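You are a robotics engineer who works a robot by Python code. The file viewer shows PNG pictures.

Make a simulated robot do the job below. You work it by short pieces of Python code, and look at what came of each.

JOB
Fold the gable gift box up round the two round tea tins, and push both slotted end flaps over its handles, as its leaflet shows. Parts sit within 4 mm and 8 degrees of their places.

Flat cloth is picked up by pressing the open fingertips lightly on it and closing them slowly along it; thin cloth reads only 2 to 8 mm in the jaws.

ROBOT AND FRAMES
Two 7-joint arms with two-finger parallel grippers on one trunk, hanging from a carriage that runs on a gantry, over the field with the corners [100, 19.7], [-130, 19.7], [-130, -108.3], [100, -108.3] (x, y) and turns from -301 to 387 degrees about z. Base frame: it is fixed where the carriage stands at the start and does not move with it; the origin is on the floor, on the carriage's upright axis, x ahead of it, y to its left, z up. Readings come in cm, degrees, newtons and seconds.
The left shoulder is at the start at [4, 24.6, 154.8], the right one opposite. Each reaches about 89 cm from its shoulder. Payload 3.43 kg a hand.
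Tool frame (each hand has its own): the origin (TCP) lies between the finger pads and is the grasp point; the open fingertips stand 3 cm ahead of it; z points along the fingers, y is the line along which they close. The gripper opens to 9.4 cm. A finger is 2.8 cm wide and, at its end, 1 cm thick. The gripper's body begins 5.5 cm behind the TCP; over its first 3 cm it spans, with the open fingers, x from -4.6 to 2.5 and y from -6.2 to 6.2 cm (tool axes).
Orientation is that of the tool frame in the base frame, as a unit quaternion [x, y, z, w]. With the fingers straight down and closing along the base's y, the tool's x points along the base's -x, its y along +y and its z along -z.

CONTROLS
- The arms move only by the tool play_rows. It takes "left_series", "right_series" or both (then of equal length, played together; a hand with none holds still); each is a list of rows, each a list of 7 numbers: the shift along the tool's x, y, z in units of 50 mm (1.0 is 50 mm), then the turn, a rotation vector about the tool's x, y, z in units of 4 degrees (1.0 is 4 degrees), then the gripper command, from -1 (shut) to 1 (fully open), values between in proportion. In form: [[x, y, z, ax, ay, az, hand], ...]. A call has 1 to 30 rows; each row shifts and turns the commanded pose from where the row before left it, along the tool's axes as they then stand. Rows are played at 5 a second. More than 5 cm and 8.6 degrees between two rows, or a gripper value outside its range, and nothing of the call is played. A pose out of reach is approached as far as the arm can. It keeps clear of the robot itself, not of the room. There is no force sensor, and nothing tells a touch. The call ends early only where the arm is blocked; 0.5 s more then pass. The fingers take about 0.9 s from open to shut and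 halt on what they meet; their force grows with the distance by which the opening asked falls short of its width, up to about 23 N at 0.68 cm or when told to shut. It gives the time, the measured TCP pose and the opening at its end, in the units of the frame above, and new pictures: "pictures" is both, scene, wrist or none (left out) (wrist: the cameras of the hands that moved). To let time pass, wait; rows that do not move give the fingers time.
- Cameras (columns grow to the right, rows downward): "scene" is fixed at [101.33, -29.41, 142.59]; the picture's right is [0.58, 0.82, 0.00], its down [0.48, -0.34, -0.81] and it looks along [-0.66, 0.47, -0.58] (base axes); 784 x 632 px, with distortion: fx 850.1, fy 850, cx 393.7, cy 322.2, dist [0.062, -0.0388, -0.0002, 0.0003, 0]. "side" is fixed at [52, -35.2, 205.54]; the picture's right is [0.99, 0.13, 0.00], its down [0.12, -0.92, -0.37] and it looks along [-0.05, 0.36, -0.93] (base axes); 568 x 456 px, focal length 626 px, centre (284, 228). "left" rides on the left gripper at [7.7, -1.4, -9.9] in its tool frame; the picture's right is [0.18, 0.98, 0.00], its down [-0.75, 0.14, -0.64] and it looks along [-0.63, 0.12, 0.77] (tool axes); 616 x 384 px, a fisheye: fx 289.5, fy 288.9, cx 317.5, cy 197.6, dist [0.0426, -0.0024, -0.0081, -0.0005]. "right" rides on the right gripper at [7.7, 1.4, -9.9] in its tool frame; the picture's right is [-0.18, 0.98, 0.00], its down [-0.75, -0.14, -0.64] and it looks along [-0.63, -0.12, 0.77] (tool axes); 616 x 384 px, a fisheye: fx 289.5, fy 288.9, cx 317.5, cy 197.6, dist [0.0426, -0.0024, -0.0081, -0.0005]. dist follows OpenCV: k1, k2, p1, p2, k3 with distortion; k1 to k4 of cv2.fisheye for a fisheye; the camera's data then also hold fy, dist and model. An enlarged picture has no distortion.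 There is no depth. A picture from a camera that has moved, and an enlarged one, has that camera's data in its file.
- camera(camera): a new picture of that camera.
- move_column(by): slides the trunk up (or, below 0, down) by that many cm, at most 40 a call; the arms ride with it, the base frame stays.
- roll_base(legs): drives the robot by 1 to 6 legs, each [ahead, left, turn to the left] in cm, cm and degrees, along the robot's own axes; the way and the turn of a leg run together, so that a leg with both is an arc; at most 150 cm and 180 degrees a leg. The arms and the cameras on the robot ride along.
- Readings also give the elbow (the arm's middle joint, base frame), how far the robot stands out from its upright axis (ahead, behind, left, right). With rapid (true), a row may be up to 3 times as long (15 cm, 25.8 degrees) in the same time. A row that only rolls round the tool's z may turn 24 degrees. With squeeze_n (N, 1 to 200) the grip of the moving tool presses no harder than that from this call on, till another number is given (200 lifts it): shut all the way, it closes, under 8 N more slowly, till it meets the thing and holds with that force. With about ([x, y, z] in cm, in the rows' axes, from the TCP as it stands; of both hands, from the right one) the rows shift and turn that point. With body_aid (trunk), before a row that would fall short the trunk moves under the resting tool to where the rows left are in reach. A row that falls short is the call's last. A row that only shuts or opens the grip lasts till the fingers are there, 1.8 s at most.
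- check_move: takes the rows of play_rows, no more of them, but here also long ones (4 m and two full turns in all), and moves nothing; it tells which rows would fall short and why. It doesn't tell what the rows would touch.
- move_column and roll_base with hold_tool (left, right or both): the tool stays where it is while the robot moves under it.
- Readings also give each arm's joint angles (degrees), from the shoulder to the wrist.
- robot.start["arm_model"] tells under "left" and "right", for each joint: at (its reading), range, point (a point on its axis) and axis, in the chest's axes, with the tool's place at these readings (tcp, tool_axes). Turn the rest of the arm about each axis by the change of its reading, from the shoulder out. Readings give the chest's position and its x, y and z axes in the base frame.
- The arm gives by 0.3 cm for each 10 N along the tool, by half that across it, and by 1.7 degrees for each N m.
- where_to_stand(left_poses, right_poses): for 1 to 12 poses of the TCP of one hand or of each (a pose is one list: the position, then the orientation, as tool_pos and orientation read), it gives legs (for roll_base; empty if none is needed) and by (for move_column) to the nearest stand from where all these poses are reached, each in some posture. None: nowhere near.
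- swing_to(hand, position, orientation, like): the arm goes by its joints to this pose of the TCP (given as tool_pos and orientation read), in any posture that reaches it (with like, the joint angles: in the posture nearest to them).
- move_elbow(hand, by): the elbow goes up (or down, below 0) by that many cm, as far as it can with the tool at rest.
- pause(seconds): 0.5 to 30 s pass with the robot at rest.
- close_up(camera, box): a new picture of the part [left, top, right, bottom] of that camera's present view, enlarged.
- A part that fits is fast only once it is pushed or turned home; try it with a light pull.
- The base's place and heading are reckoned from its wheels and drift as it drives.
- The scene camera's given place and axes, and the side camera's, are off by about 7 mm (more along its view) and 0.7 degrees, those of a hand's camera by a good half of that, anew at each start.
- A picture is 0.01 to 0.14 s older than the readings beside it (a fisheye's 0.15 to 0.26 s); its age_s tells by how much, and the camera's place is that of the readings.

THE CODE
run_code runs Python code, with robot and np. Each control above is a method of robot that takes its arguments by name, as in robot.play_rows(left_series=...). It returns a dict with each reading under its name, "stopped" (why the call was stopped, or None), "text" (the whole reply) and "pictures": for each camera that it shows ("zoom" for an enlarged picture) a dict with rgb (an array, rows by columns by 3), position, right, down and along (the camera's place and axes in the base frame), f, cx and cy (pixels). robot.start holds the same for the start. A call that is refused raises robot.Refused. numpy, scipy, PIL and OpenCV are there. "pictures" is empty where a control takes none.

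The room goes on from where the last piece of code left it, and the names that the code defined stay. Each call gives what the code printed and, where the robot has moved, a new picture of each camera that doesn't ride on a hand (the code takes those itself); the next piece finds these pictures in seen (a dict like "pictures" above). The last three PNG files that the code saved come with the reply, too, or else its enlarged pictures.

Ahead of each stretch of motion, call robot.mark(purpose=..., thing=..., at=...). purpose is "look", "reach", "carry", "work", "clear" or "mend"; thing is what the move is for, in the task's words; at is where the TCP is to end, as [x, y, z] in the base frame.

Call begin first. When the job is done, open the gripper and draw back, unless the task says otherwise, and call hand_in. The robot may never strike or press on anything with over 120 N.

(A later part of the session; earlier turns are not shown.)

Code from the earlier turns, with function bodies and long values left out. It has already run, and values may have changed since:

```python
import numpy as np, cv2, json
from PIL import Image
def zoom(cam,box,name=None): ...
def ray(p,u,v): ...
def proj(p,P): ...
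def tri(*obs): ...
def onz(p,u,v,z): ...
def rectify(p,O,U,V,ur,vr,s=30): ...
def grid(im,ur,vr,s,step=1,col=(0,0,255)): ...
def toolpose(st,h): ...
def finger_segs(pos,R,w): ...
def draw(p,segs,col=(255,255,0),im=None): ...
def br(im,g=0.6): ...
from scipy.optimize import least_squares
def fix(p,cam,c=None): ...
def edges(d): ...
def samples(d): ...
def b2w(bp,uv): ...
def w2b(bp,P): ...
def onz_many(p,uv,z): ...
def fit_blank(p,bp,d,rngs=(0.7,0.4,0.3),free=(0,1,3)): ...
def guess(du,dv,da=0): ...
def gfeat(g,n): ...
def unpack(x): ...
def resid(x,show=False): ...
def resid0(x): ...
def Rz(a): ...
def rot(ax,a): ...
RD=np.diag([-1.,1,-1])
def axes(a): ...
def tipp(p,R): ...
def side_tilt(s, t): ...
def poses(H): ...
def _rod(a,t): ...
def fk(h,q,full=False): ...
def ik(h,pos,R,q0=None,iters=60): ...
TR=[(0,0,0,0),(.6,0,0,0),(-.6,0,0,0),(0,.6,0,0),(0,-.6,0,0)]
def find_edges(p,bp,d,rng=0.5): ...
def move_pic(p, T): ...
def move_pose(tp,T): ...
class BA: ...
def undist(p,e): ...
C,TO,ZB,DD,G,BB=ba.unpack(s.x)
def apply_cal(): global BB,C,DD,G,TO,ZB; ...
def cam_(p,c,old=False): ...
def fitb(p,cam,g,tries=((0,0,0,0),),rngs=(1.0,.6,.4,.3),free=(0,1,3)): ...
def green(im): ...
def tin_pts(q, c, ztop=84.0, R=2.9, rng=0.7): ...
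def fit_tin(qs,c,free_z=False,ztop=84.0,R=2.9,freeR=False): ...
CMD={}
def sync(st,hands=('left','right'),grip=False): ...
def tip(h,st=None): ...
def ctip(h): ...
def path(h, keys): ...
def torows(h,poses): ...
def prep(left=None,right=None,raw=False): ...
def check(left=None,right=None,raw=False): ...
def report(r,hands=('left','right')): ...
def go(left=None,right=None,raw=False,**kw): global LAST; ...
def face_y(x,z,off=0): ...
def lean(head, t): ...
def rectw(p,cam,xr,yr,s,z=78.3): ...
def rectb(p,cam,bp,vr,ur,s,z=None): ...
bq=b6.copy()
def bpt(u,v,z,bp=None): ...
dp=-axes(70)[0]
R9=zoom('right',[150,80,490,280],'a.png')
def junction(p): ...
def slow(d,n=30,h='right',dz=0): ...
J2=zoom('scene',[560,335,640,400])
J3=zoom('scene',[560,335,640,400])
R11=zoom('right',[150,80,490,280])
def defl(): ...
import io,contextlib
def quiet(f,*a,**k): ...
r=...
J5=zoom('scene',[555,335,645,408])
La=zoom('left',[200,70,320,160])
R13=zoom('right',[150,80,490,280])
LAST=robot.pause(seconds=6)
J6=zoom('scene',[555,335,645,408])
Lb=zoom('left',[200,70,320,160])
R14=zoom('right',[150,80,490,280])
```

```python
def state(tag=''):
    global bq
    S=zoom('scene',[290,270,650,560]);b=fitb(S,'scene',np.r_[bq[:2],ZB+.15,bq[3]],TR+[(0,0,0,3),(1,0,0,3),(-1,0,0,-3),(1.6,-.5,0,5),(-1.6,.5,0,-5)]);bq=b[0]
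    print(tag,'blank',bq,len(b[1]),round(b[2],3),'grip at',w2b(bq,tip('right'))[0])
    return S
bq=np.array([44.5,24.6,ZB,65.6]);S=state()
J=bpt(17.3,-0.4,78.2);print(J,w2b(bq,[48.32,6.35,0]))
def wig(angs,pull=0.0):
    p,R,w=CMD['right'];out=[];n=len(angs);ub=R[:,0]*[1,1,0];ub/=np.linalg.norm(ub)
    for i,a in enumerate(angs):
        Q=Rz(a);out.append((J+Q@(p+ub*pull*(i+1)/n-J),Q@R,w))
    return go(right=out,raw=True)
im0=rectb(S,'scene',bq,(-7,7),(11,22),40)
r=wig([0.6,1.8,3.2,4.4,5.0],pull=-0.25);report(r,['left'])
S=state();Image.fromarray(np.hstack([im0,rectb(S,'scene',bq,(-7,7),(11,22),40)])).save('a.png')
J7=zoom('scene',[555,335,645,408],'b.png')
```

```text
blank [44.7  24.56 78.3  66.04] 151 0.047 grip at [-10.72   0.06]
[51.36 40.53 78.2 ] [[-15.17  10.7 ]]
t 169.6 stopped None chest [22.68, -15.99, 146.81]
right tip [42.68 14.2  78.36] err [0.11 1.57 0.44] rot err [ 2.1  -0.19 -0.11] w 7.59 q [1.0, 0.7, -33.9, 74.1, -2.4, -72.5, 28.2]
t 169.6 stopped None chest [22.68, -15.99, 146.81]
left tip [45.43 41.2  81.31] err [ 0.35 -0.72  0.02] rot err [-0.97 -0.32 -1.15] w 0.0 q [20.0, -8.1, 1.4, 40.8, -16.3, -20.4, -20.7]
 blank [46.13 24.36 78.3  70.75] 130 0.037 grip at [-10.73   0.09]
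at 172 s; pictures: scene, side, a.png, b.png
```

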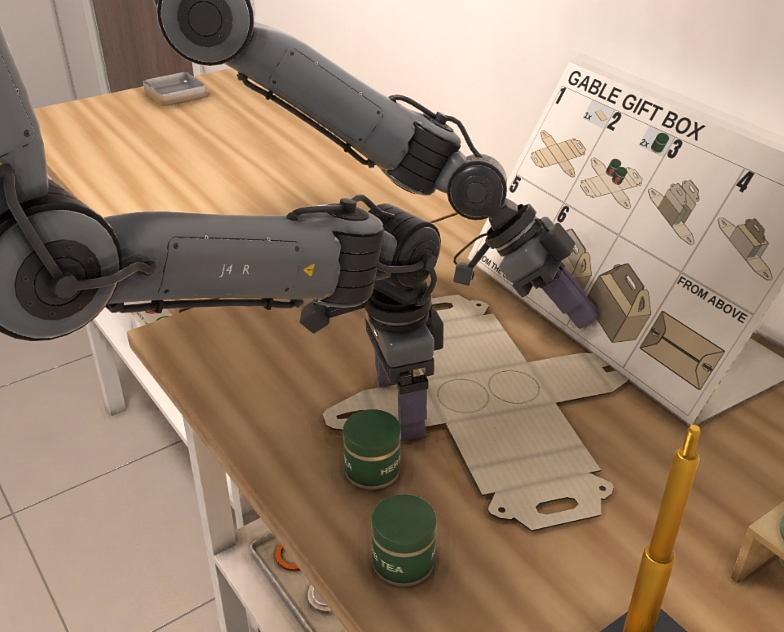

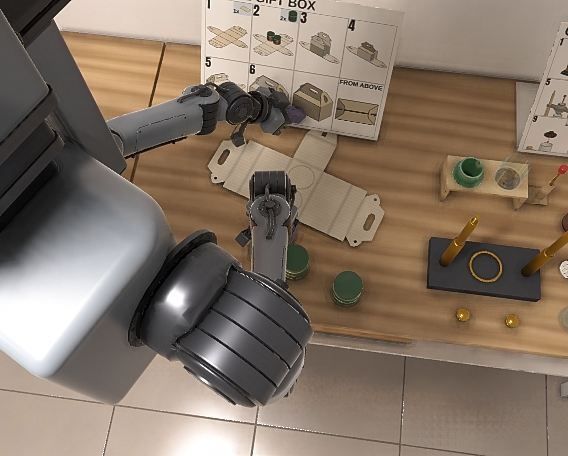

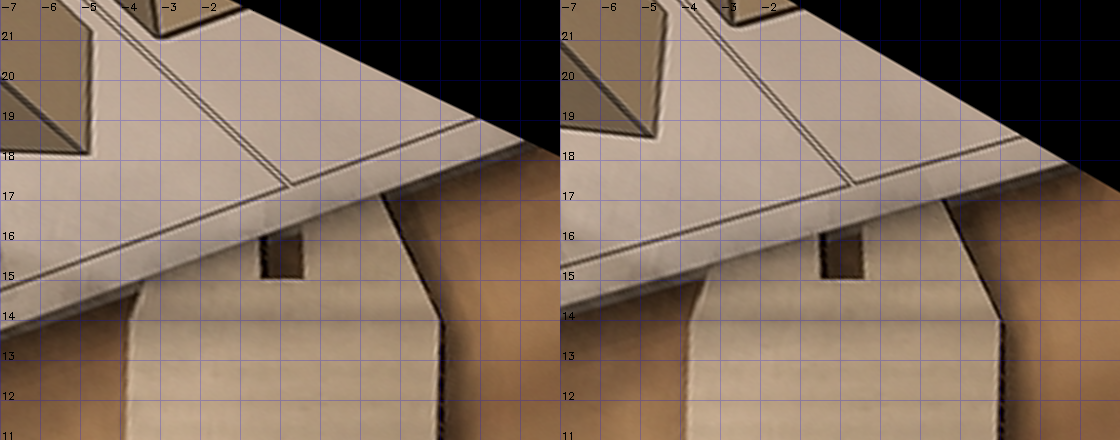

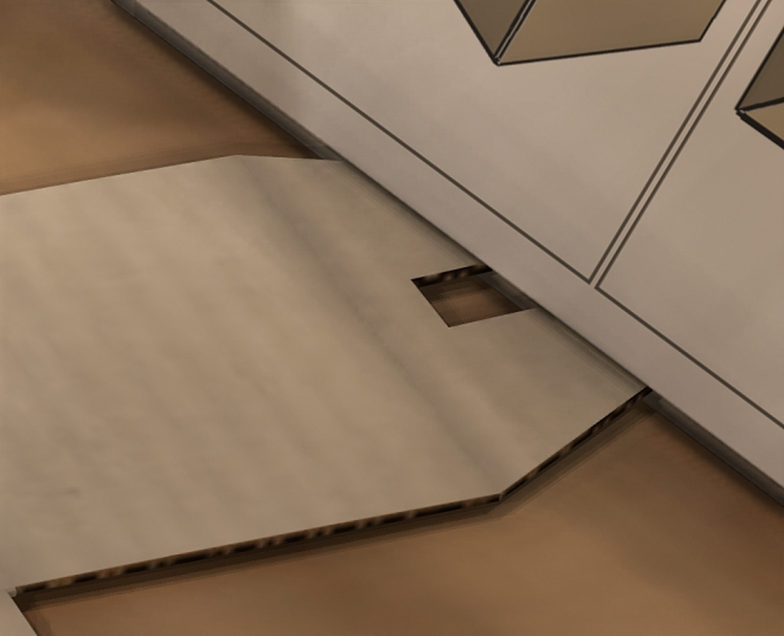

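```python
J=bpt(17.0,-0.3,78.2)
a=list(-10*(1-np.cos(np.linspace(0,np.pi,12)[1:]))/2)+[-10]*8+[-8,-5,-2,0]+[0]*5
im0=rectb(S,'scene',bq,(-7,7),(11,22),40)
r=wig(a,pull=0.1);report(r,['left'])
S=state();Image.fromarray(np.hstack([im0,rectb(S,'scene',bq,(-7,7),(11,22),40)])).save('a.png')
J8=zoom('scene',[555,335,645,408],'b.png')
```

```text
t 179.3 stopped None chest [22.7, -15.97, 146.81]
right tip [42.76 14.12 78.28] err [0.23 1.58 0.36] rot err [2.22 0.04 0.05] w 7.58 q [0.7, 0.7, -33.5, 74.2, -2.4, -72.3, 27.6]
t 179.3 stopped None chest [22.7, -15.97, 146.81]
left tip [45.57 41.11 81.32] err [ 0.48 -0.81  0.03] rot err [-1.07 -0.51 -1.08] w 0.0 q [20.1, -8.1, 1.5, 40.6, -16.4, -20.2, -20.6]
 blank [46.37 24.78 78.3  71.06] 135 0.047 grip at [-11.26   0.05]
at 181 s; pictures: scene, side, a.png, b.png
```

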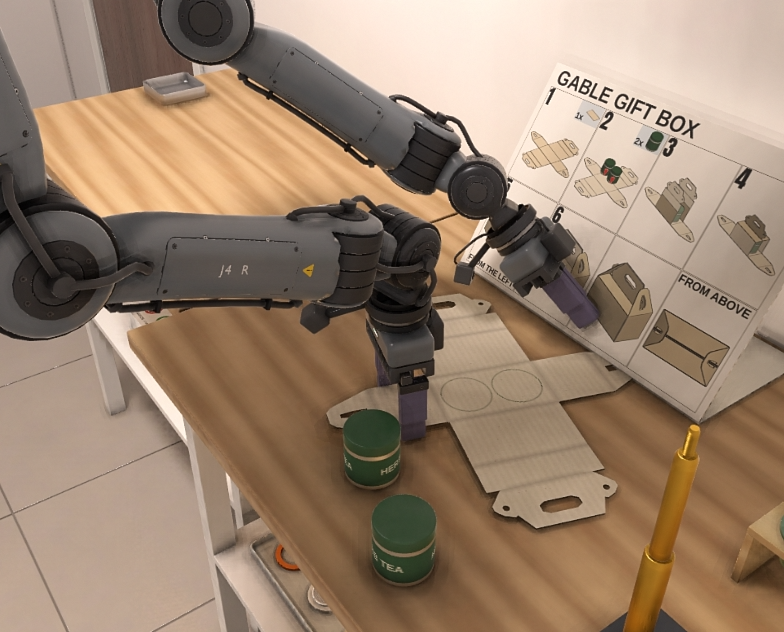

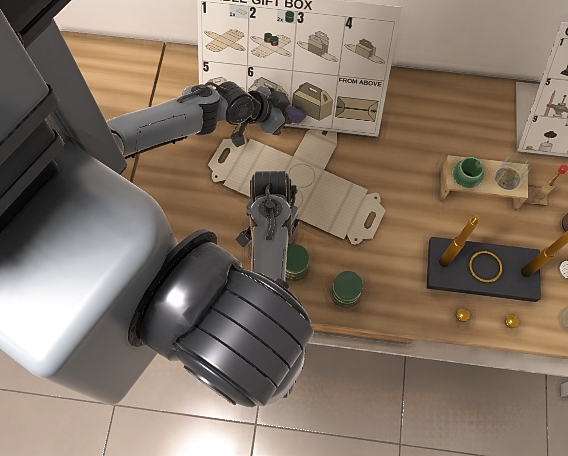

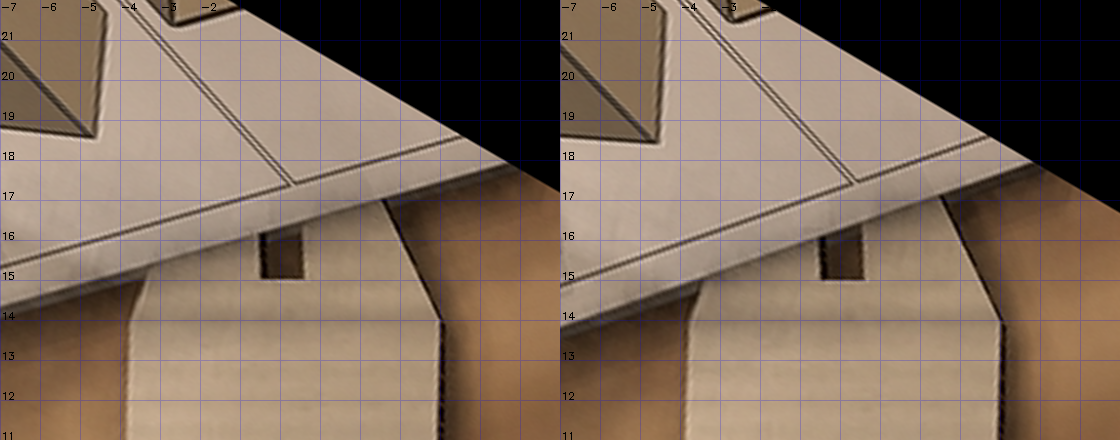

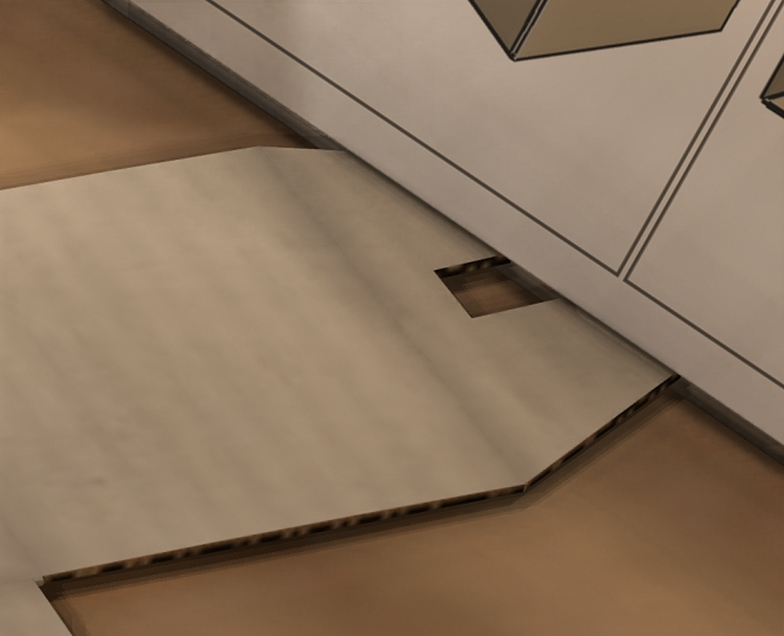

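```python
c=ctip('right');m=tip('right');cl=ctip('left')
rel=np.array([m[0]-0.1,m[1]-0.05,77.95])
robot.mark(purpose='clear',thing='gift box blank',at=list(rel+[0,0,10]))
r=go(right=[(5,rel,None,6.5),(8,rel,None,9.4)],left=[(5,cl-0.7*axes(70)[0],None,0)])
T1=np.array([48.32,6.35,0]);T2=np.array([59.75,2.0,0])
OFF={'right':np.array([0.13,0.13,0.0]),'left':np.array([0.1,-0.05,0.1])}
robot.mark(purpose='reach',thing='tea tin',at=[48.3,6.35,82.8])
Rt=Rz(71)@RD
r=go(right=[(4,rel+[0.5,-0.5,7.2],Rt,9.4),(9,T1+[0,0,85.3]-OFF['right'],Rt,9.4)]);report(r,['left'])
RT1=zoom('right',[150,20,490,280],'a.png');STa=r
print(fit_tin([cam_(RT1,'right')],T1,ztop=83.9,R=2.91))
S=state()
```

```text
t 183.5 stopped None chest [22.68, -16.0, 146.81]
left tip [45.01 41.72 81.55] err [0.18 0.39 0.24] rot err [ 0.07 -0.38 -0.21] w 0.0 q [19.4, -8.1, 1.3, 41.7, -15.2, -19.6, -20.9]
right tip [42.75 14.68 77.96] err [0.08 0.59 0.01] rot err [ 0.39 -0.15 -0.11] w 9.38 q [2.6, -0.7, -33.2, 71.2, -2.4, -73.4, 27.5]
t 185.7 stopped None chest [22.68, -16.01, 146.81]
right tip [48.29  6.73 85.42] err [0.09 0.49 0.12] rot err [ 0.39 -0.15 -0.12] w 9.38 q [-13.0, 6.0, -22.0, 99.9, -6.4, -85.1, 21.2]
t 185.7 stopped None chest [22.68, -16.01, 146.81]
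left tip [44.99 41.72 81.53] err [0.17 0.38 0.22] rot err [ 0.14 -0.25 -0.16] w 0.0 q [19.4, -8.1, 1.3, 41.7, -15.1, -19.5, -20.9]
(array([48.29,  6.11, 83.9 ,  2.91]), [29], np.float64(0.006))
 blank [45.86 25.54 78.3  70.42] 181 0.03 grip at [-16.91   8.59]
at 186 s; pictures: scene, side, a.png
```

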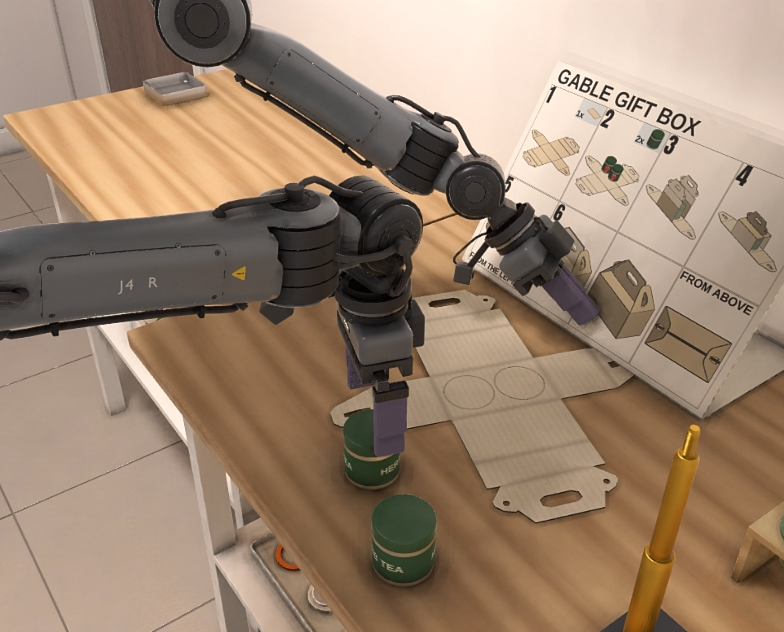

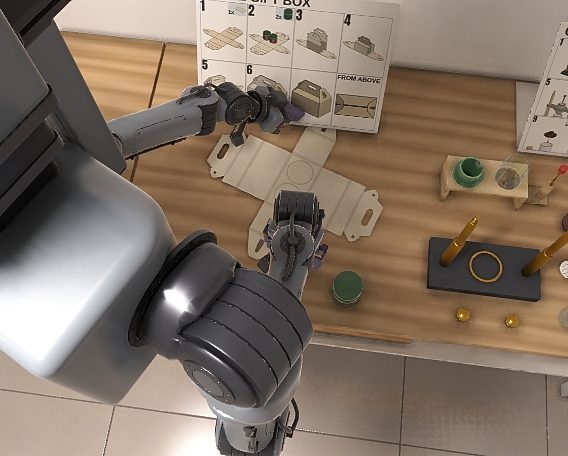

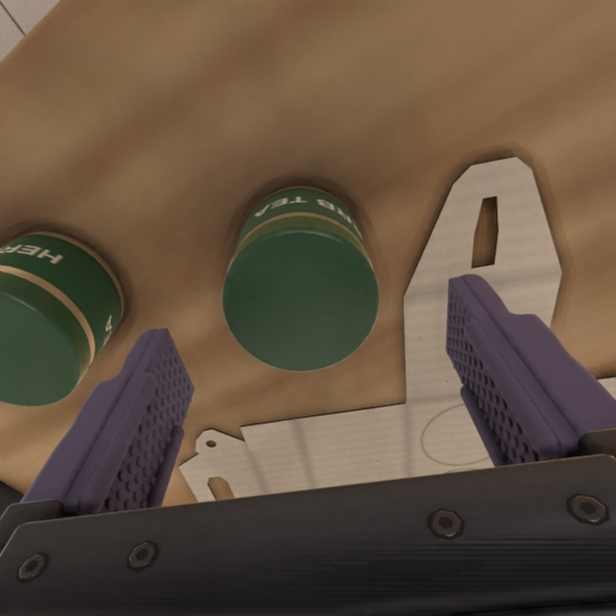

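```python
print(LAST['robot x, y, heading'])
sync(LAST)
t1=fit_tin([cam_(RT1,'right')],T1,ztop=84.0,R=2.91)[0];print(t1, fit_tin([cam_(RT1,'right')],T1,free_z=True,ztop=84.0,R=2.91))
g=np.array([t1[0],t1[1],80.0])
robot.mark(purpose='reach',thing='tea tin',at=list(g+[0,0,3]))
r=go(right=[(2,[g[0],g[1],84.0],Rt,9.0),(6,g,Rt,7.4),(9,g,Rt,5.0),(11,g,Rt,5.0)])
RT2=zoom('right',[150,20,490,280]);STb=r
tgt=bpt(-3.17,0,81.2)
robot.mark(purpose='carry',thing='tea tin',at=list(bpt(-3.17,0,83.2)))
r=go(right=[(3,g+[-0.2,1.0,2.0],Rt,5.0),(9,tgt+[0.3,-1.5,0.8],Rt,5.0),(12,tgt,Rt,5.0)])
RT3=zoom('right',[130,20,510,280],'a.png');STc=r
S=state();Image.fromarray(S['rgb']).save('b.png')
b=fitb(RT3,'right',bq,free=(0,1,2,3));print(b[0],len(b[1]),b[2])
print(fit_tin([cam_(RT3,'right')],tip('right'),free_z=True,ztop=85.1,R=2.91))
```

```text
[22.83, -16.16, 62.9]
[48.26  6.04 84.    2.91] (array([48.34,  6.19, 83.78,  2.91]), [29], np.float64(0.006))
t 189.2 stopped None chest [22.68, -16.01, 146.77]
right tip [48.38  5.95 79.92] err [ 0.12 -0.09 -0.08] rot err [-0.09 -0.07  0.45] w 5.91 q [-11.0, 7.1, -23.5, 90.1, -8.8, -77.0, 24.4]
t 191.9 stopped None chest [22.68, -15.98, 146.77]
right tip [44.68 22.66 81.34] err [-0.13  0.11  0.14] rot err [-0.28 -0.2   0.45] w 5.72 q [14.6, -6.8, -29.1, 60.0, -4.8, -76.4, 26.0]
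 blank [43.72 27.19 78.3  64.03] 174 0.033 grip at [-3.66  2.85]
[43.57 27.45 78.21 63.93] 88 0.014165321082776572
Traceback (most recent call last):
  File "code42", line 15, in <module>
    print(fit_tin([cam_(RT3,'right')],tip('right'),free_z=True,ztop=85.1,R=2.91))
          ~~~~~~~^^^^^^^^^^^^^^^^^^^^^^^^^^^^^^^^^^^^^^^^^^^^^^^^^^^^^^^^^^^^^^^
  File "code21", line 40, in fit_tin
    s=least_squares(f,x[fr],loss='cauchy',f_scale=.04);x[fr]=s.x
  File "code21", line 39, in f
    return np.concatenate([np.linalg.norm(onz_many(q,e,xx[2]-.05)[:,:2]-xx[:2],axis=1)-xx[3] for q,e in obs])
           ~~~~~~~~~~~~~~^^^^^^^^^^^^^^^^^^^^^^^^^^^^^^^^^^^^^^^^^^^^^^^^^^^^^^^^^^^^^^^^^^^^^^^^^^^^^^^^^^^^
ValueError: need at least one array to concatenate
at 192 s; pictures: scene, side, a.png, b.png
```

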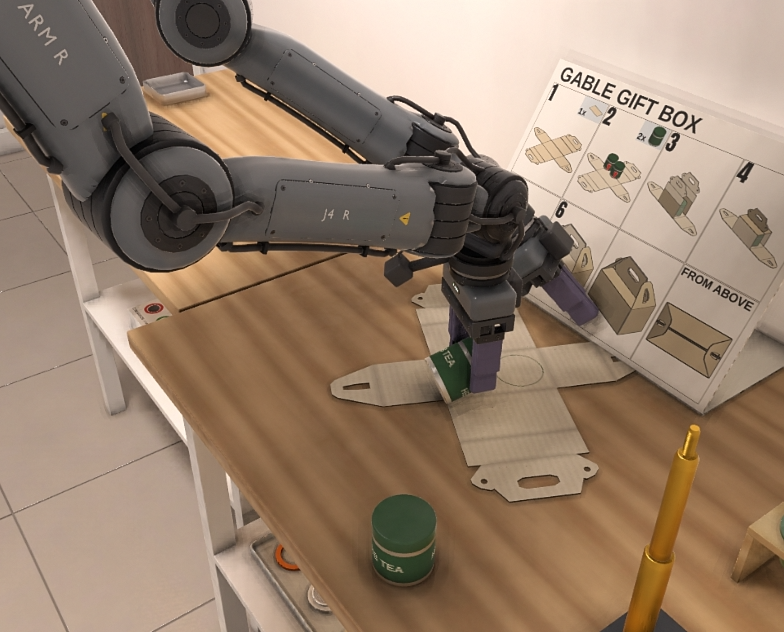

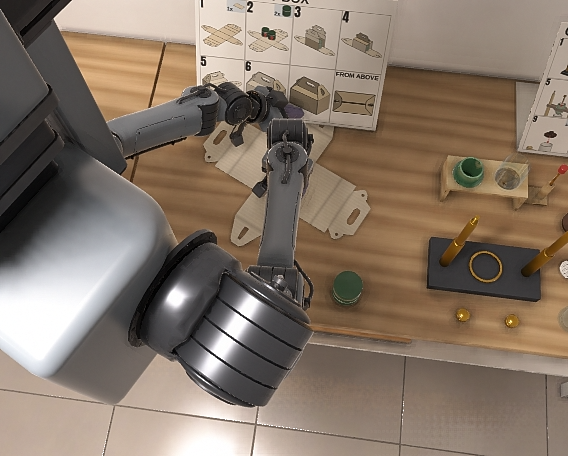

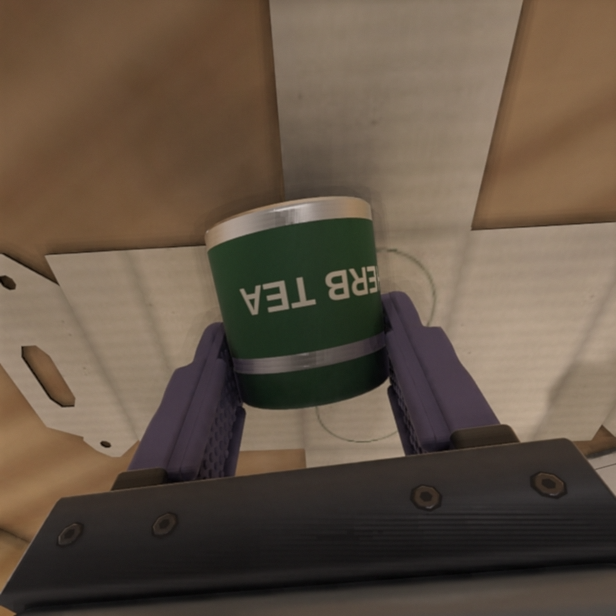

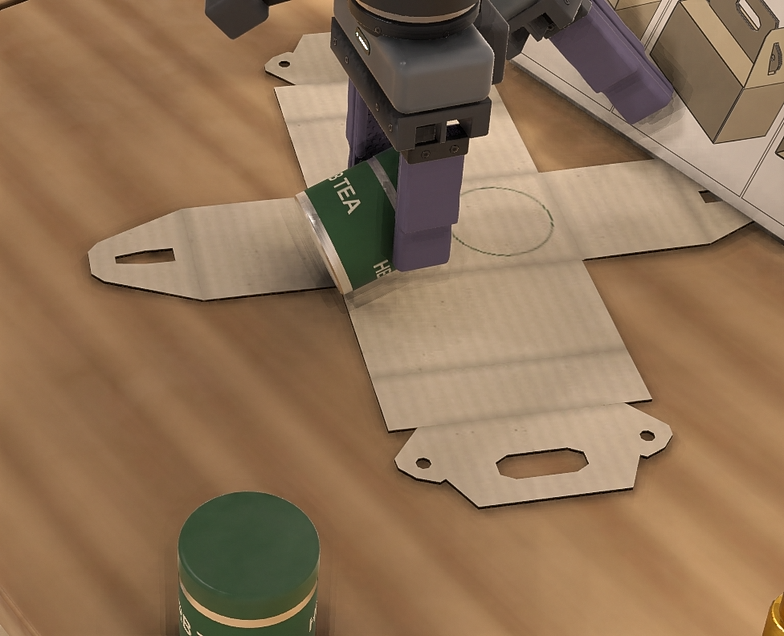

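```python
def cyl_segs(c,ax,R=2.88,H=5.85,n=24):
    ax=ax/np.linalg.norm(ax);a=np.cross(ax,[0.3,1,0.1]);a/=np.linalg.norm(a);b=np.cross(ax,a);S=[]
    for h in (0,H-1.6,H):
        P=[c+ax*h+R*(np.cos(t)*a+np.sin(t)*b) for t in np.linspace(0,2*np.pi,n+1)];S+=list(zip(P[:-1],P[1:]))
    return S
Zt=zoom('scene',[410,310,530,420]);Rt4=zoom('right',[200,50,440,260]);qa,qb=cam_(Zt,'scene'),cam_(Rt4,'right')
Image.fromarray(br(RT2['rgb'])).save('a.png')
Image.fromarray(br(Zt['rgb'],.75)).save('b.png');Image.fromarray(br(Rt4['rgb'],.75)).save('c.png')
```

```text
at 195 s; pictures: a.png, b.png, c.png
```

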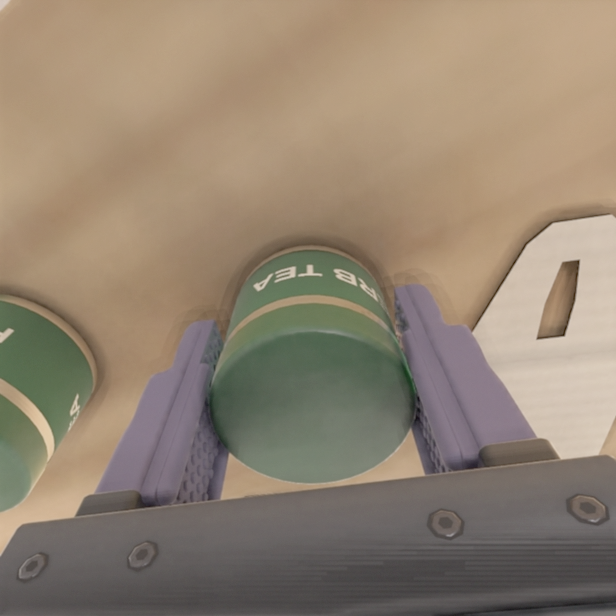

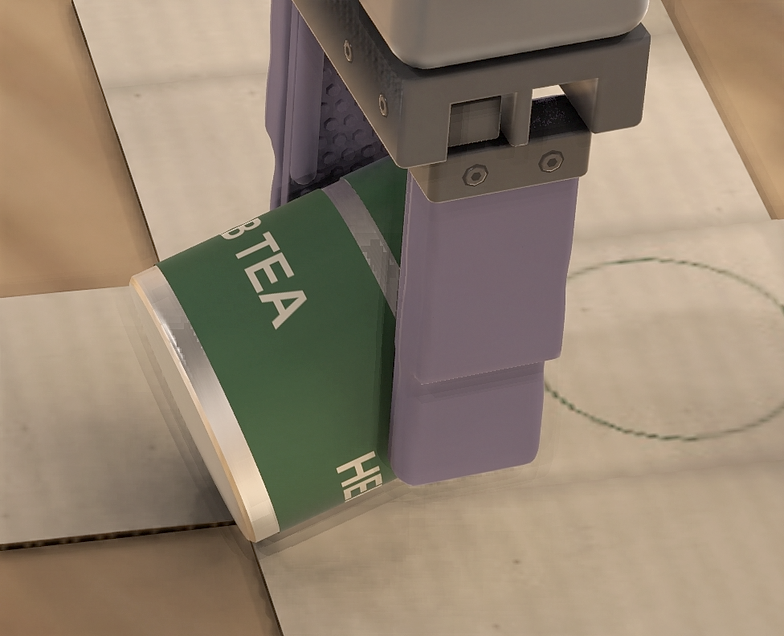

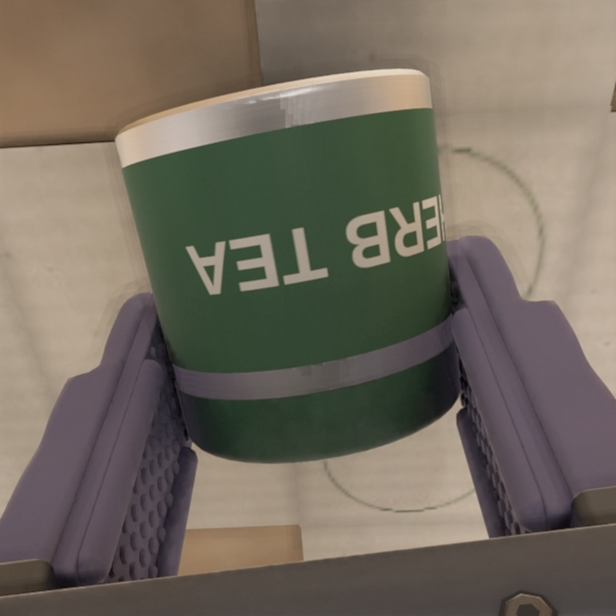

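```python
tp,tR=toolpose(STc,'right')
obs=[(qb,'h1',[(124,167),(200,145),(300,126),(380,114),(432,108)]),(qb,'h2',[(175,368),(250,374),(320,364),(400,341),(450,318)]),
(qa,'h1',[(160,266),(195,325),(232,400),(262,470),(279,527)]),(qa,'h2',[(324,190),(350,237),(375,280),(396,318)]),(qa,'h0',[(131,285),(150,350),(190,440),(230,510),(253,538)]),
(qb,'top',[(200,452),(260,462),(330,455),(400,437),(445,412)])]
def tinpose(x):
    ax=np.array([-np.sin(np.radians(x[3])),x[4],-np.cos(np.radians(x[3]))]);ax/=np.linalg.norm(ax)
    return tp+tR@x[:3],tR@ax
def f(x):
    c,ax=tinpose(x);a=np.cross(ax,tR[:,1]);a/=np.linalg.norm(a);b=np.cross(ax,a);t=np.linspace(0,2*np.pi,1500)[:,None];r=[]
    for q,k,pts in obs:
        h={'h0':0.03,'h1':x[5],'h2':x[6],'top':5.8}[k];Rr={'top':2.87,'h0':2.75}.get(k,x[7])
        off=x[8:11] if q is qa else 0
        uv=proj(q,c+off+ax*h+Rr*(np.cos(t)*a+np.sin(t)*b))
        r+=[np.linalg.norm(uv-p,axis=1).min()/3 for p in pts]
    return np.r_[r,x[8:11]/.15,(x[7]-2.85)/.03,x[1]/.1,x[4]/.02]
best=None
for a0 in(55,65,75):
    s=least_squares(f,[4.8,0,3.8,a0,0,.55,3.8,2.85,0,0,0],diff_step=None,x_scale=[1,1,1,10,.1,1,1,1,1,1,1],method='trf',jac='3-point')
    print(s.cost,s.x)
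    if best is None or s.cost<best.cost: best=s
xt=best.x;c,ax=tinpose(xt);print('bottom centre',c,'axis',ax,'lowest',c[2]-2.85*np.sqrt(1-ax[2]**2))
Image.fromarray(np.hstack([br(draw(qa,cyl_segs(c,ax)))[:616],br(draw(qb,cyl_segs(c,ax)))])).save('a.png')
S=state()
```

```text
6.516130889769123 [ 4.64 -0.05  3.25 70.98  0.01  0.68  4.2   2.86  0.25  0.12 -0.09]
6.516130512766387 [ 4.64 -0.05  3.25 70.98  0.01  0.68  4.2   2.86  0.25  0.12 -0.09]
6.516131056534922 [ 4.64 -0.05  3.25 70.98  0.01  0.68  4.2   2.86  0.25  0.12 -0.09]
bottom centre [43.26 18.24 81.11] axis [0.29 0.9  0.32] lowest 78.40794144656472
 blank [43.65 27.07 78.3  64.  ] 176 0.032 grip at [-3.52  2.86]
at 198 s; pictures: a.png
```

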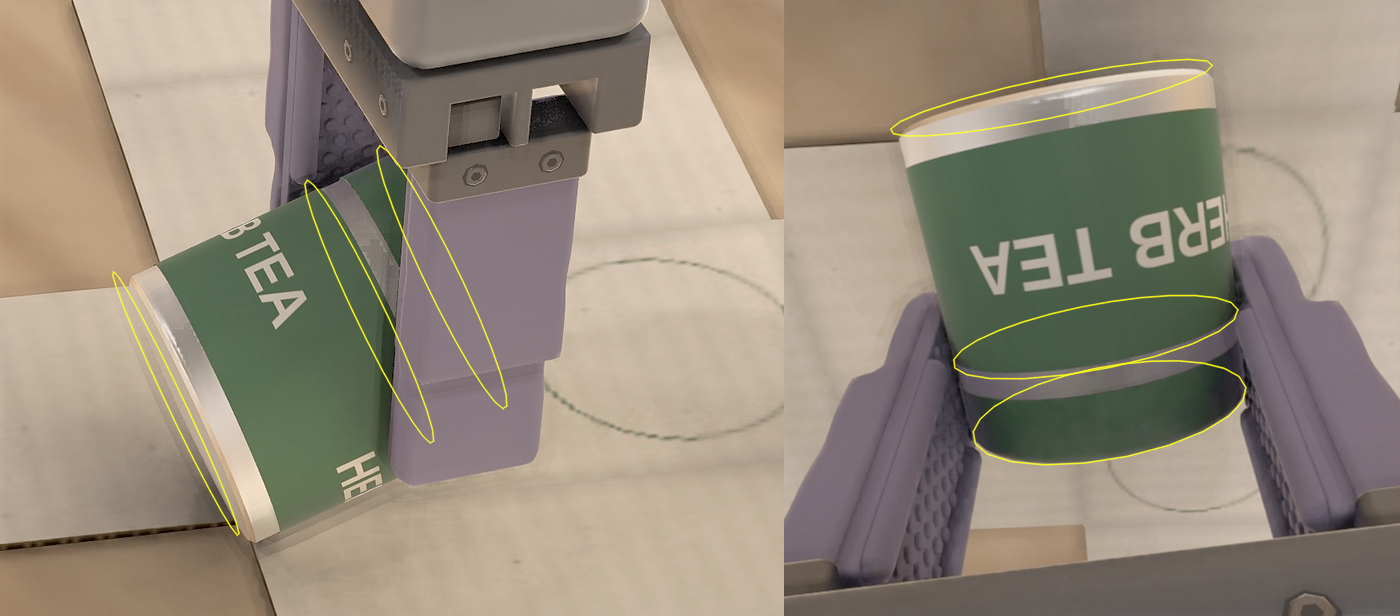

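```python
sync(LAST,['right'])
axT=np.array([-np.sin(np.radians(71)),0,-np.cos(np.radians(71))]);botT=np.array([4.55,-0.02,3.22]);cenT=botT+2.9*axT
def tip_for(pt_tool,world,R): return np.array(world)-R@pt_tool+3*R[:,2]
hd=65;Rf=lean(hd,60)
print('tin axis then',Rf@axT)
rimT=botT+2.75*np.array([-np.cos(np.radians(71)),0,np.sin(np.radians(71))])   # lowest (far) rim point
Uh=axes(hd)[0]
rim_w=bpt(-3.17,0,78.2)+2.75*Uh
cen0=CMD['right'][0]+CMD['right'][1]@cenT
k=[(3,tip_for(cenT,cen0+[0,0,1.3],lean(70,6)),lean(70,6),5.0),(10,tip_for(cenT,bpt(-3.9,0.6,83.5),lean(66,47)),lean(66,47),5.0),(15,tip_for(rimT,rim_w+[0,0,0.9],Rf),Rf,5.0)]
check(right=k)
robot.mark(purpose='mend',thing='tea tin',at=list(k[-1][1]-3*Rf[:,2]))
r=go(right=k);STd=r
S=state();Zt=zoom('scene',[380,300,560,445],'a.png');Rt4=zoom('right',[130,20,510,280],'b.png')
```

```text
tin axis then [0.08 0.17 0.98]
right_series 15 max step 0.7 turn 7.2
every row is in reach
t 204.2 stopped None chest [22.66, -16.01, 146.77]
right tip [43.18 26.2  83.44] err [ 0.01  0.05 -0.23] rot err [-0.17  0.03 -0.47] w 5.71 q [11.6, 1.1, -75.7, 54.8, 51.7, -24.6, 39.2]
 blank [43.56 27.16 78.3  63.61] 170 0.032 grip at [-1.03  0.08]
at 207 s; pictures: scene, side, a.png, b.png
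```

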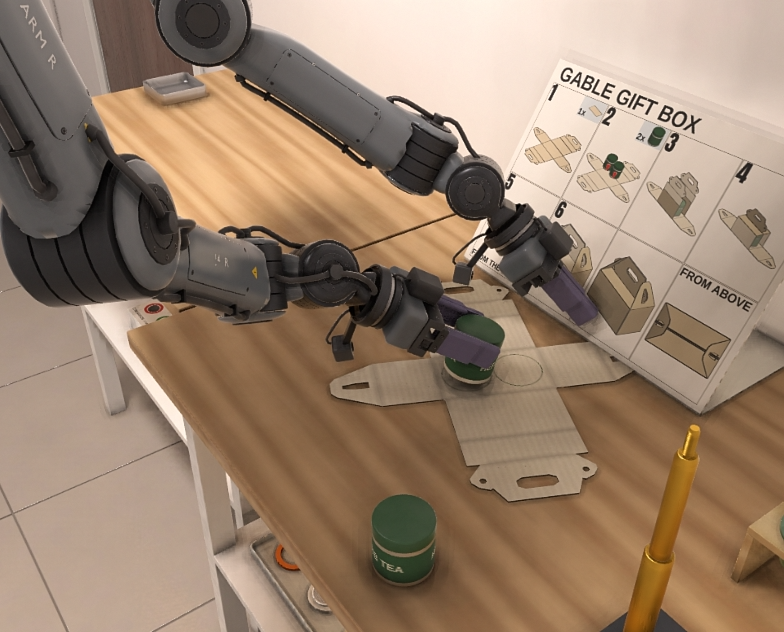

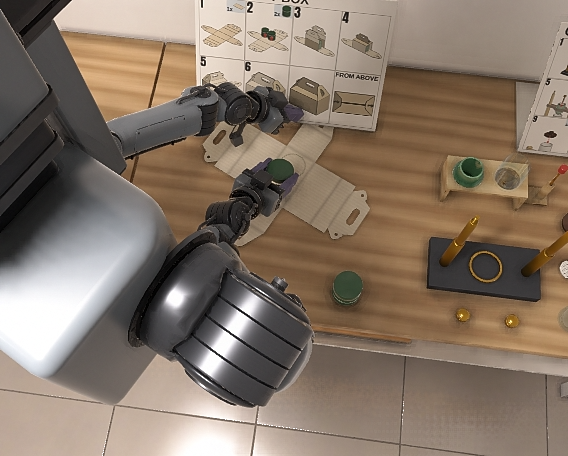

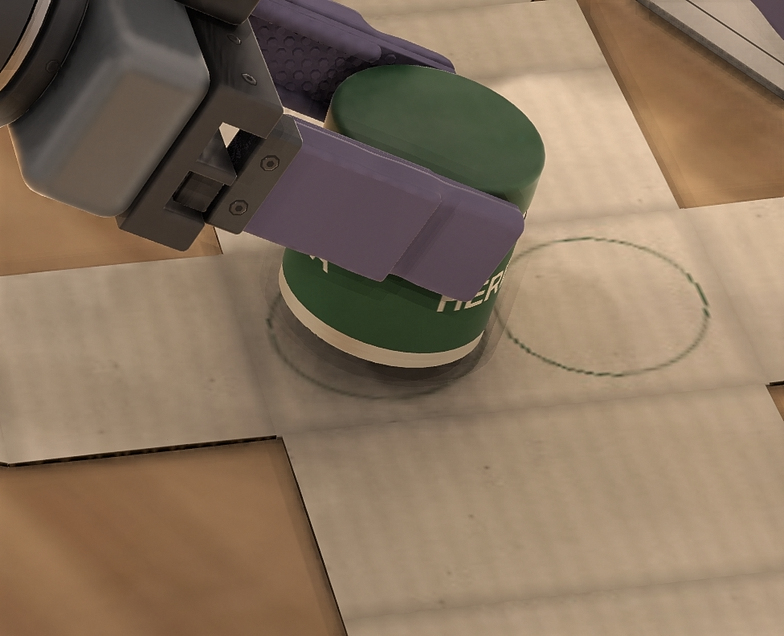

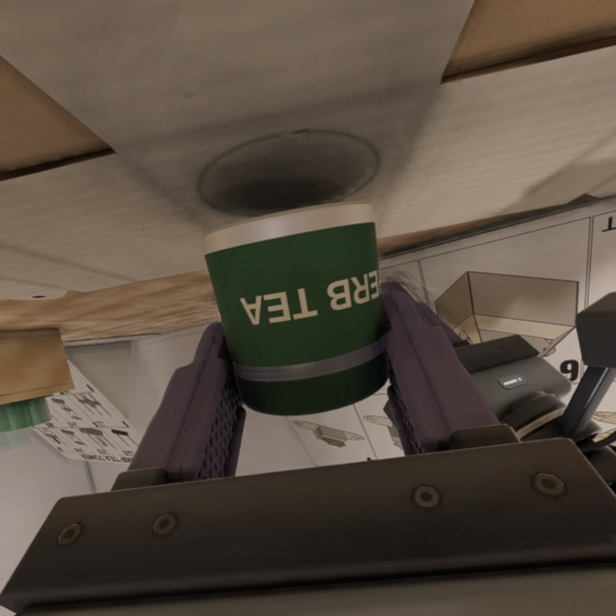

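```python
tp,tR=toolpose(STd,'right');qa,qb=cam_(Zt,'scene'),cam_(Rt4,'right')
obs=[(qb,'h1',[(206,255),(250,240),(300,230),(345,225),(376,222)]),(qb,'h2',[(235,365),(280,368),(320,363),(360,352),(385,338)]),(qb,'top',[(250,409),(290,415),(330,410),(370,397)]),
(qa,'h0',[(280,290),(300,325),(340,353),(400,367),(450,363),(478,348)]),(qa,'h1',[(283,272),(300,305),(340,337),(400,353),(450,349),(483,332)]),(qa,'top',[(335,95),(360,72),(400,66),(460,74),(510,100),(540,135)])]
s=least_squares(f,xt,x_scale=[1,1,1,10,.1,1,1,1,1,1,1],jac='3-point');print(s.cost,s.x);xt2=s.x
c,ax=tinpose(xt2);print('bottom',c,'axis',ax,'in scene frame',c+xt2[8:11])
S=zoom('scene',[290,270,650,560]);bs=fitb(S,'scene',[43.5,27.2,78.2,63.6])[0];bw=fitb(Rt4,'right',bs,free=(0,1,2,3),rngs=(.8,.5));print(bs,bw[0],len(bw[1]))
rim=c+2.75*(Uh-ax*(ax@Uh))/np.linalg.norm(Uh-ax*(ax@Uh))
print('rim',rim,'blank coords (scene)',w2b(bs,rim+xt2[8:11]),'(wrist)',w2b(bw[0],rim))
```

```text
15.652527276629057 [ 4.51 -0.11  3.01 70.33 -0.01  0.47  4.22  2.87  0.3   0.03 -0.02]
bottom [42.31 24.12 79.53] axis [0.09 0.16 0.98] in scene frame [42.61 24.15 79.52]
[43.64 27.22 78.2  64.21] [43.26 26.77 78.41 62.56] 33
rim [43.45 26.57 79.03] blank coords (scene) [[-0.51  0.37]] (wrist) [[-0.09  0.26]]
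at 210 s; pictures: 151_zoom.png
```

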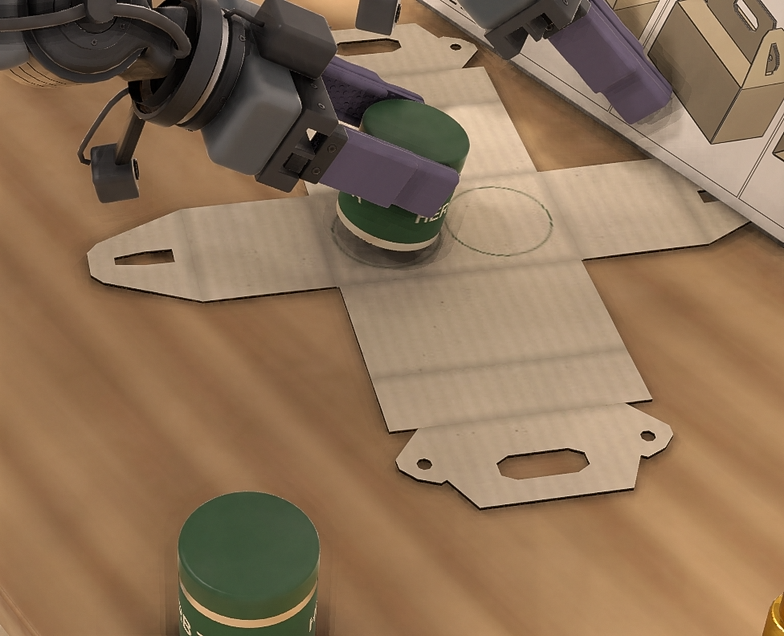

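```python
sync(LAST,['right']);c=ctip('right');Ub,Vb=axes(64.1)
p1=c-0.3*Vb+[0,0,-0.8];p2=p1-0.95*Ub+[0,0,-0.5]
robot.mark(purpose='carry',thing='tea tin',at=list(p2-3*Rf[:,2]))
r=go(right=[(3,p1,None,5.0),(7,p2,None,5.0),(8,p2,None,5.0),(11,p2,None,7.5)])
robot.mark(purpose='clear',thing='tea tin',at=list(bpt(-8.6,0,82)))
bq=np.array([bs[0]-.25,bs[1]-.08,78.2,bs[3]])
r=go(right=[(4,p2-2.0*Ub+[0,0,0.2],lean(64.5,48),9.4),(11,bpt(-8.2,0,81.0),lean(64.2,8),9.4),(14,bpt(-8.5,0,79.2),lean(64.2,0),9.4)])
S=state();Image.fromarray(S['rgb']).save('a.png');R15=zoom('right',[120,40,520,300],'b.png')
b=fitb(R15,'right',bq,free=(0,1,2,3));print(b[0],len(b[1]),b[2])
t=fit_tin([cam_(S,'scene')],bpt(-3.17,0,0),ztop=84.05,R=2.91);print(t,w2b(fitb(S,'scene',np.r_[bq[:2],78.17,bq[3]])[0],t[0][:3]))
```

```text
t 212.3 stopped None chest [22.66, -16.01, 146.77]
right tip [42.46 25.27 81.97] err [-0.02 -0.22 -0.18] rot err [0.26 0.03 0.34] w 7.48 q [10.7, -1.0, -75.8, 50.2, 51.9, -21.7, 40.8]
t 215.6 stopped None chest [22.66, -16.01, 146.77]
right tip [39.49 19.3  79.18] err [-0.18 -0.2  -0.02] rot err [0.11 0.47 0.22] w 9.39 q [8.4, -7.8, -34.2, 62.6, 4.5, -73.6, 29.1]
 blank [43.83 27.11 78.3  64.79] 155 0.031 grip at [-8.92 -0.6 ]
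[43.76 27.09 78.23 64.65] 67 0.01898787647345923
(array([43.08, 23.82, 84.05,  2.91]), [22], np.float64(0.01)) [[-3.35  0.86]]
at 218 s; pictures: scene, side, a.png, b.png
```

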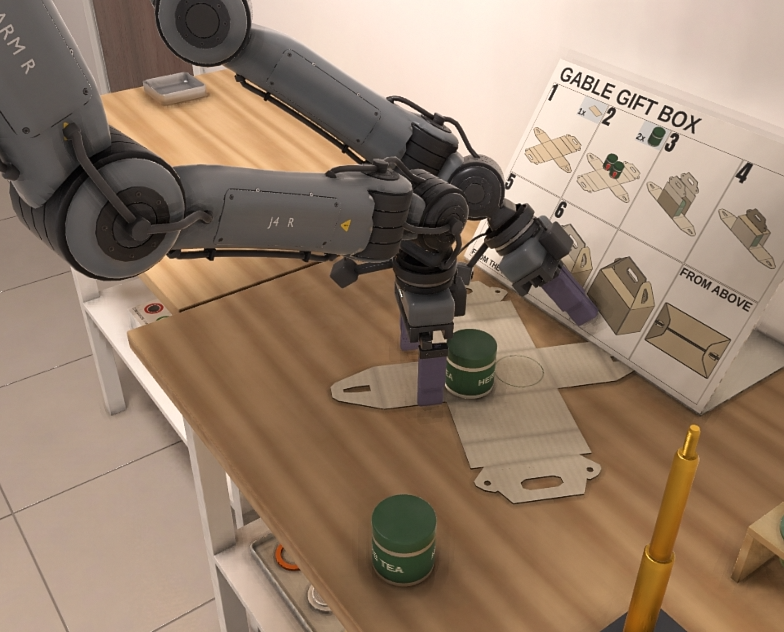

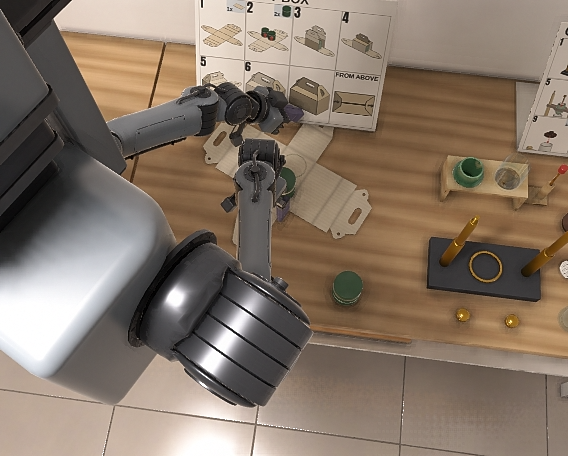

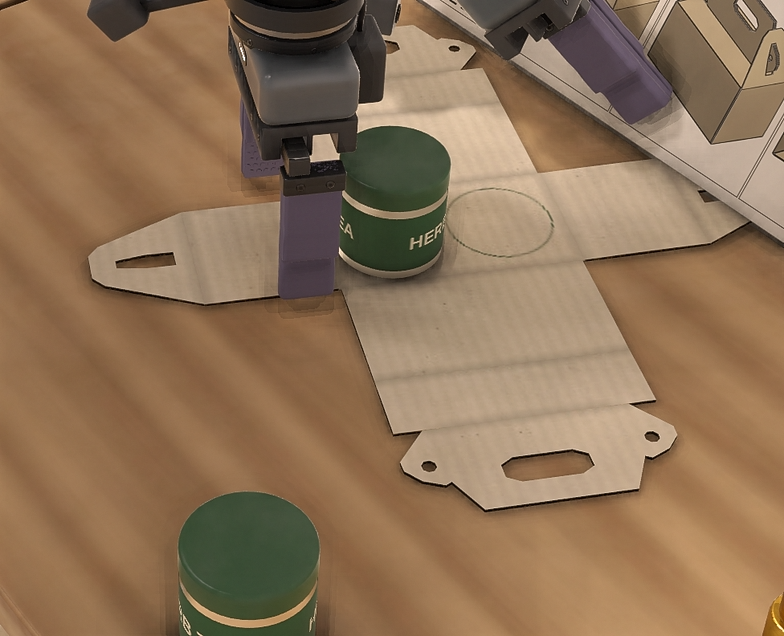

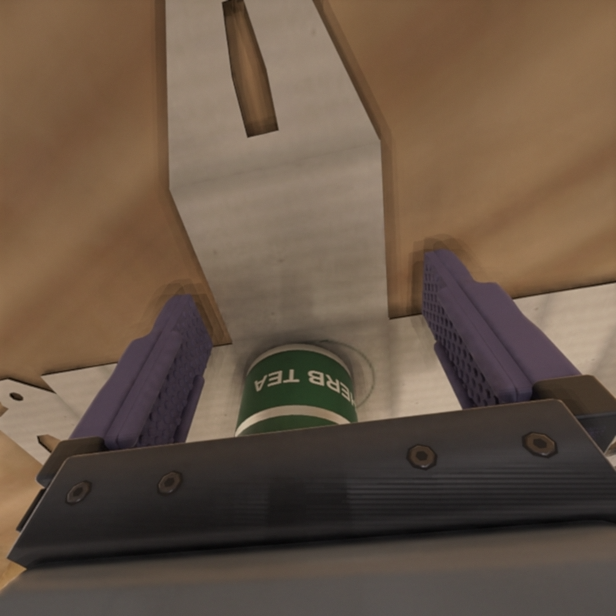

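```python
Z5=zoom('scene',[670,300,784,430],'a.png');Z6=zoom('side',[330,0,450,140],'b.png');Z7=zoom('side',[130,0,250,130],'c.png')
print(Z5['rgb'].shape,Z6['rgb'].shape)
```

```text
(636, 784, 3) (456, 568, 3)
at 221 s; pictures: a.png, b.png, c.png
```

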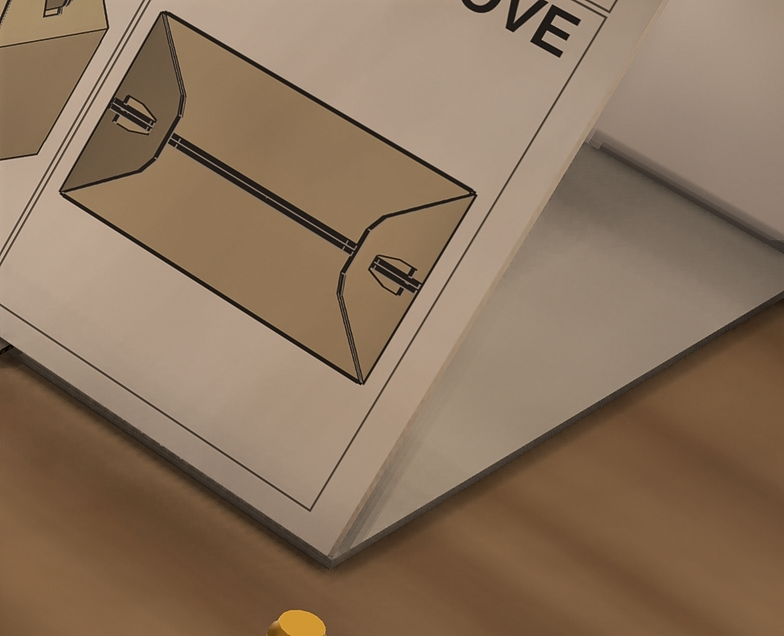

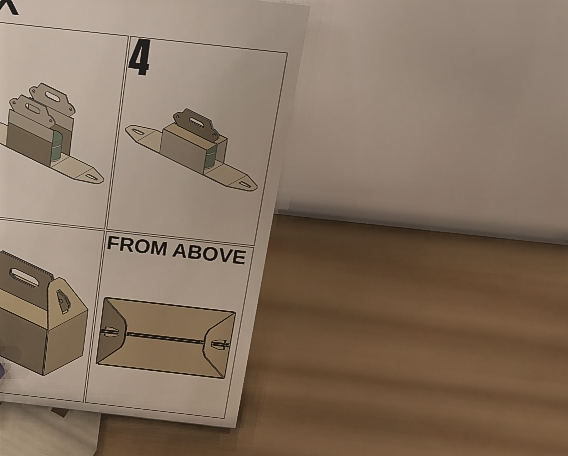

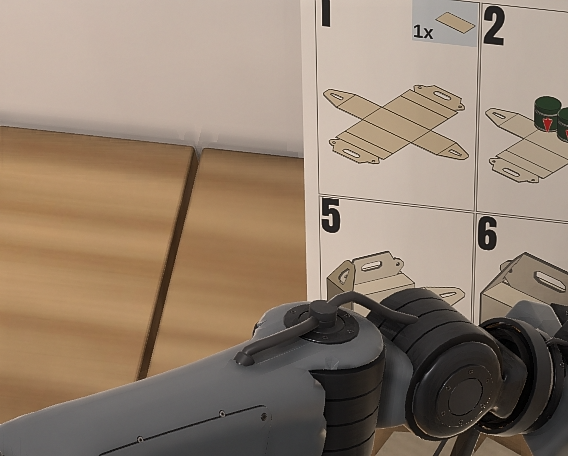

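```python
q=cam_(Z5,'scene');fa,fb=onz(q,40,377,78.0),onz(q,332,568,78.0);print(fa,fb)
def stand_pose():
    p=cam_(zoom('scene',[455,225,725,440]),'scene')
    return p
Ps=stand_pose();Image.fromarray(grid(rectify(Ps,[0,0,78.3],[1,0,0],[0,1,0],(18,68),(32,47),24),(18,68),(32,47),24)).save('a.png')
Image.fromarray(rectb(S,'scene',bq,(-7,7),(11,22),40)).save('b.png')
print(tip('left'))
```

```text
[54.4 41.4 78. ] [63.03 41.56 78.  ]
[44.85 41.6  81.26]
at 224 s; pictures: a.png, b.png
```

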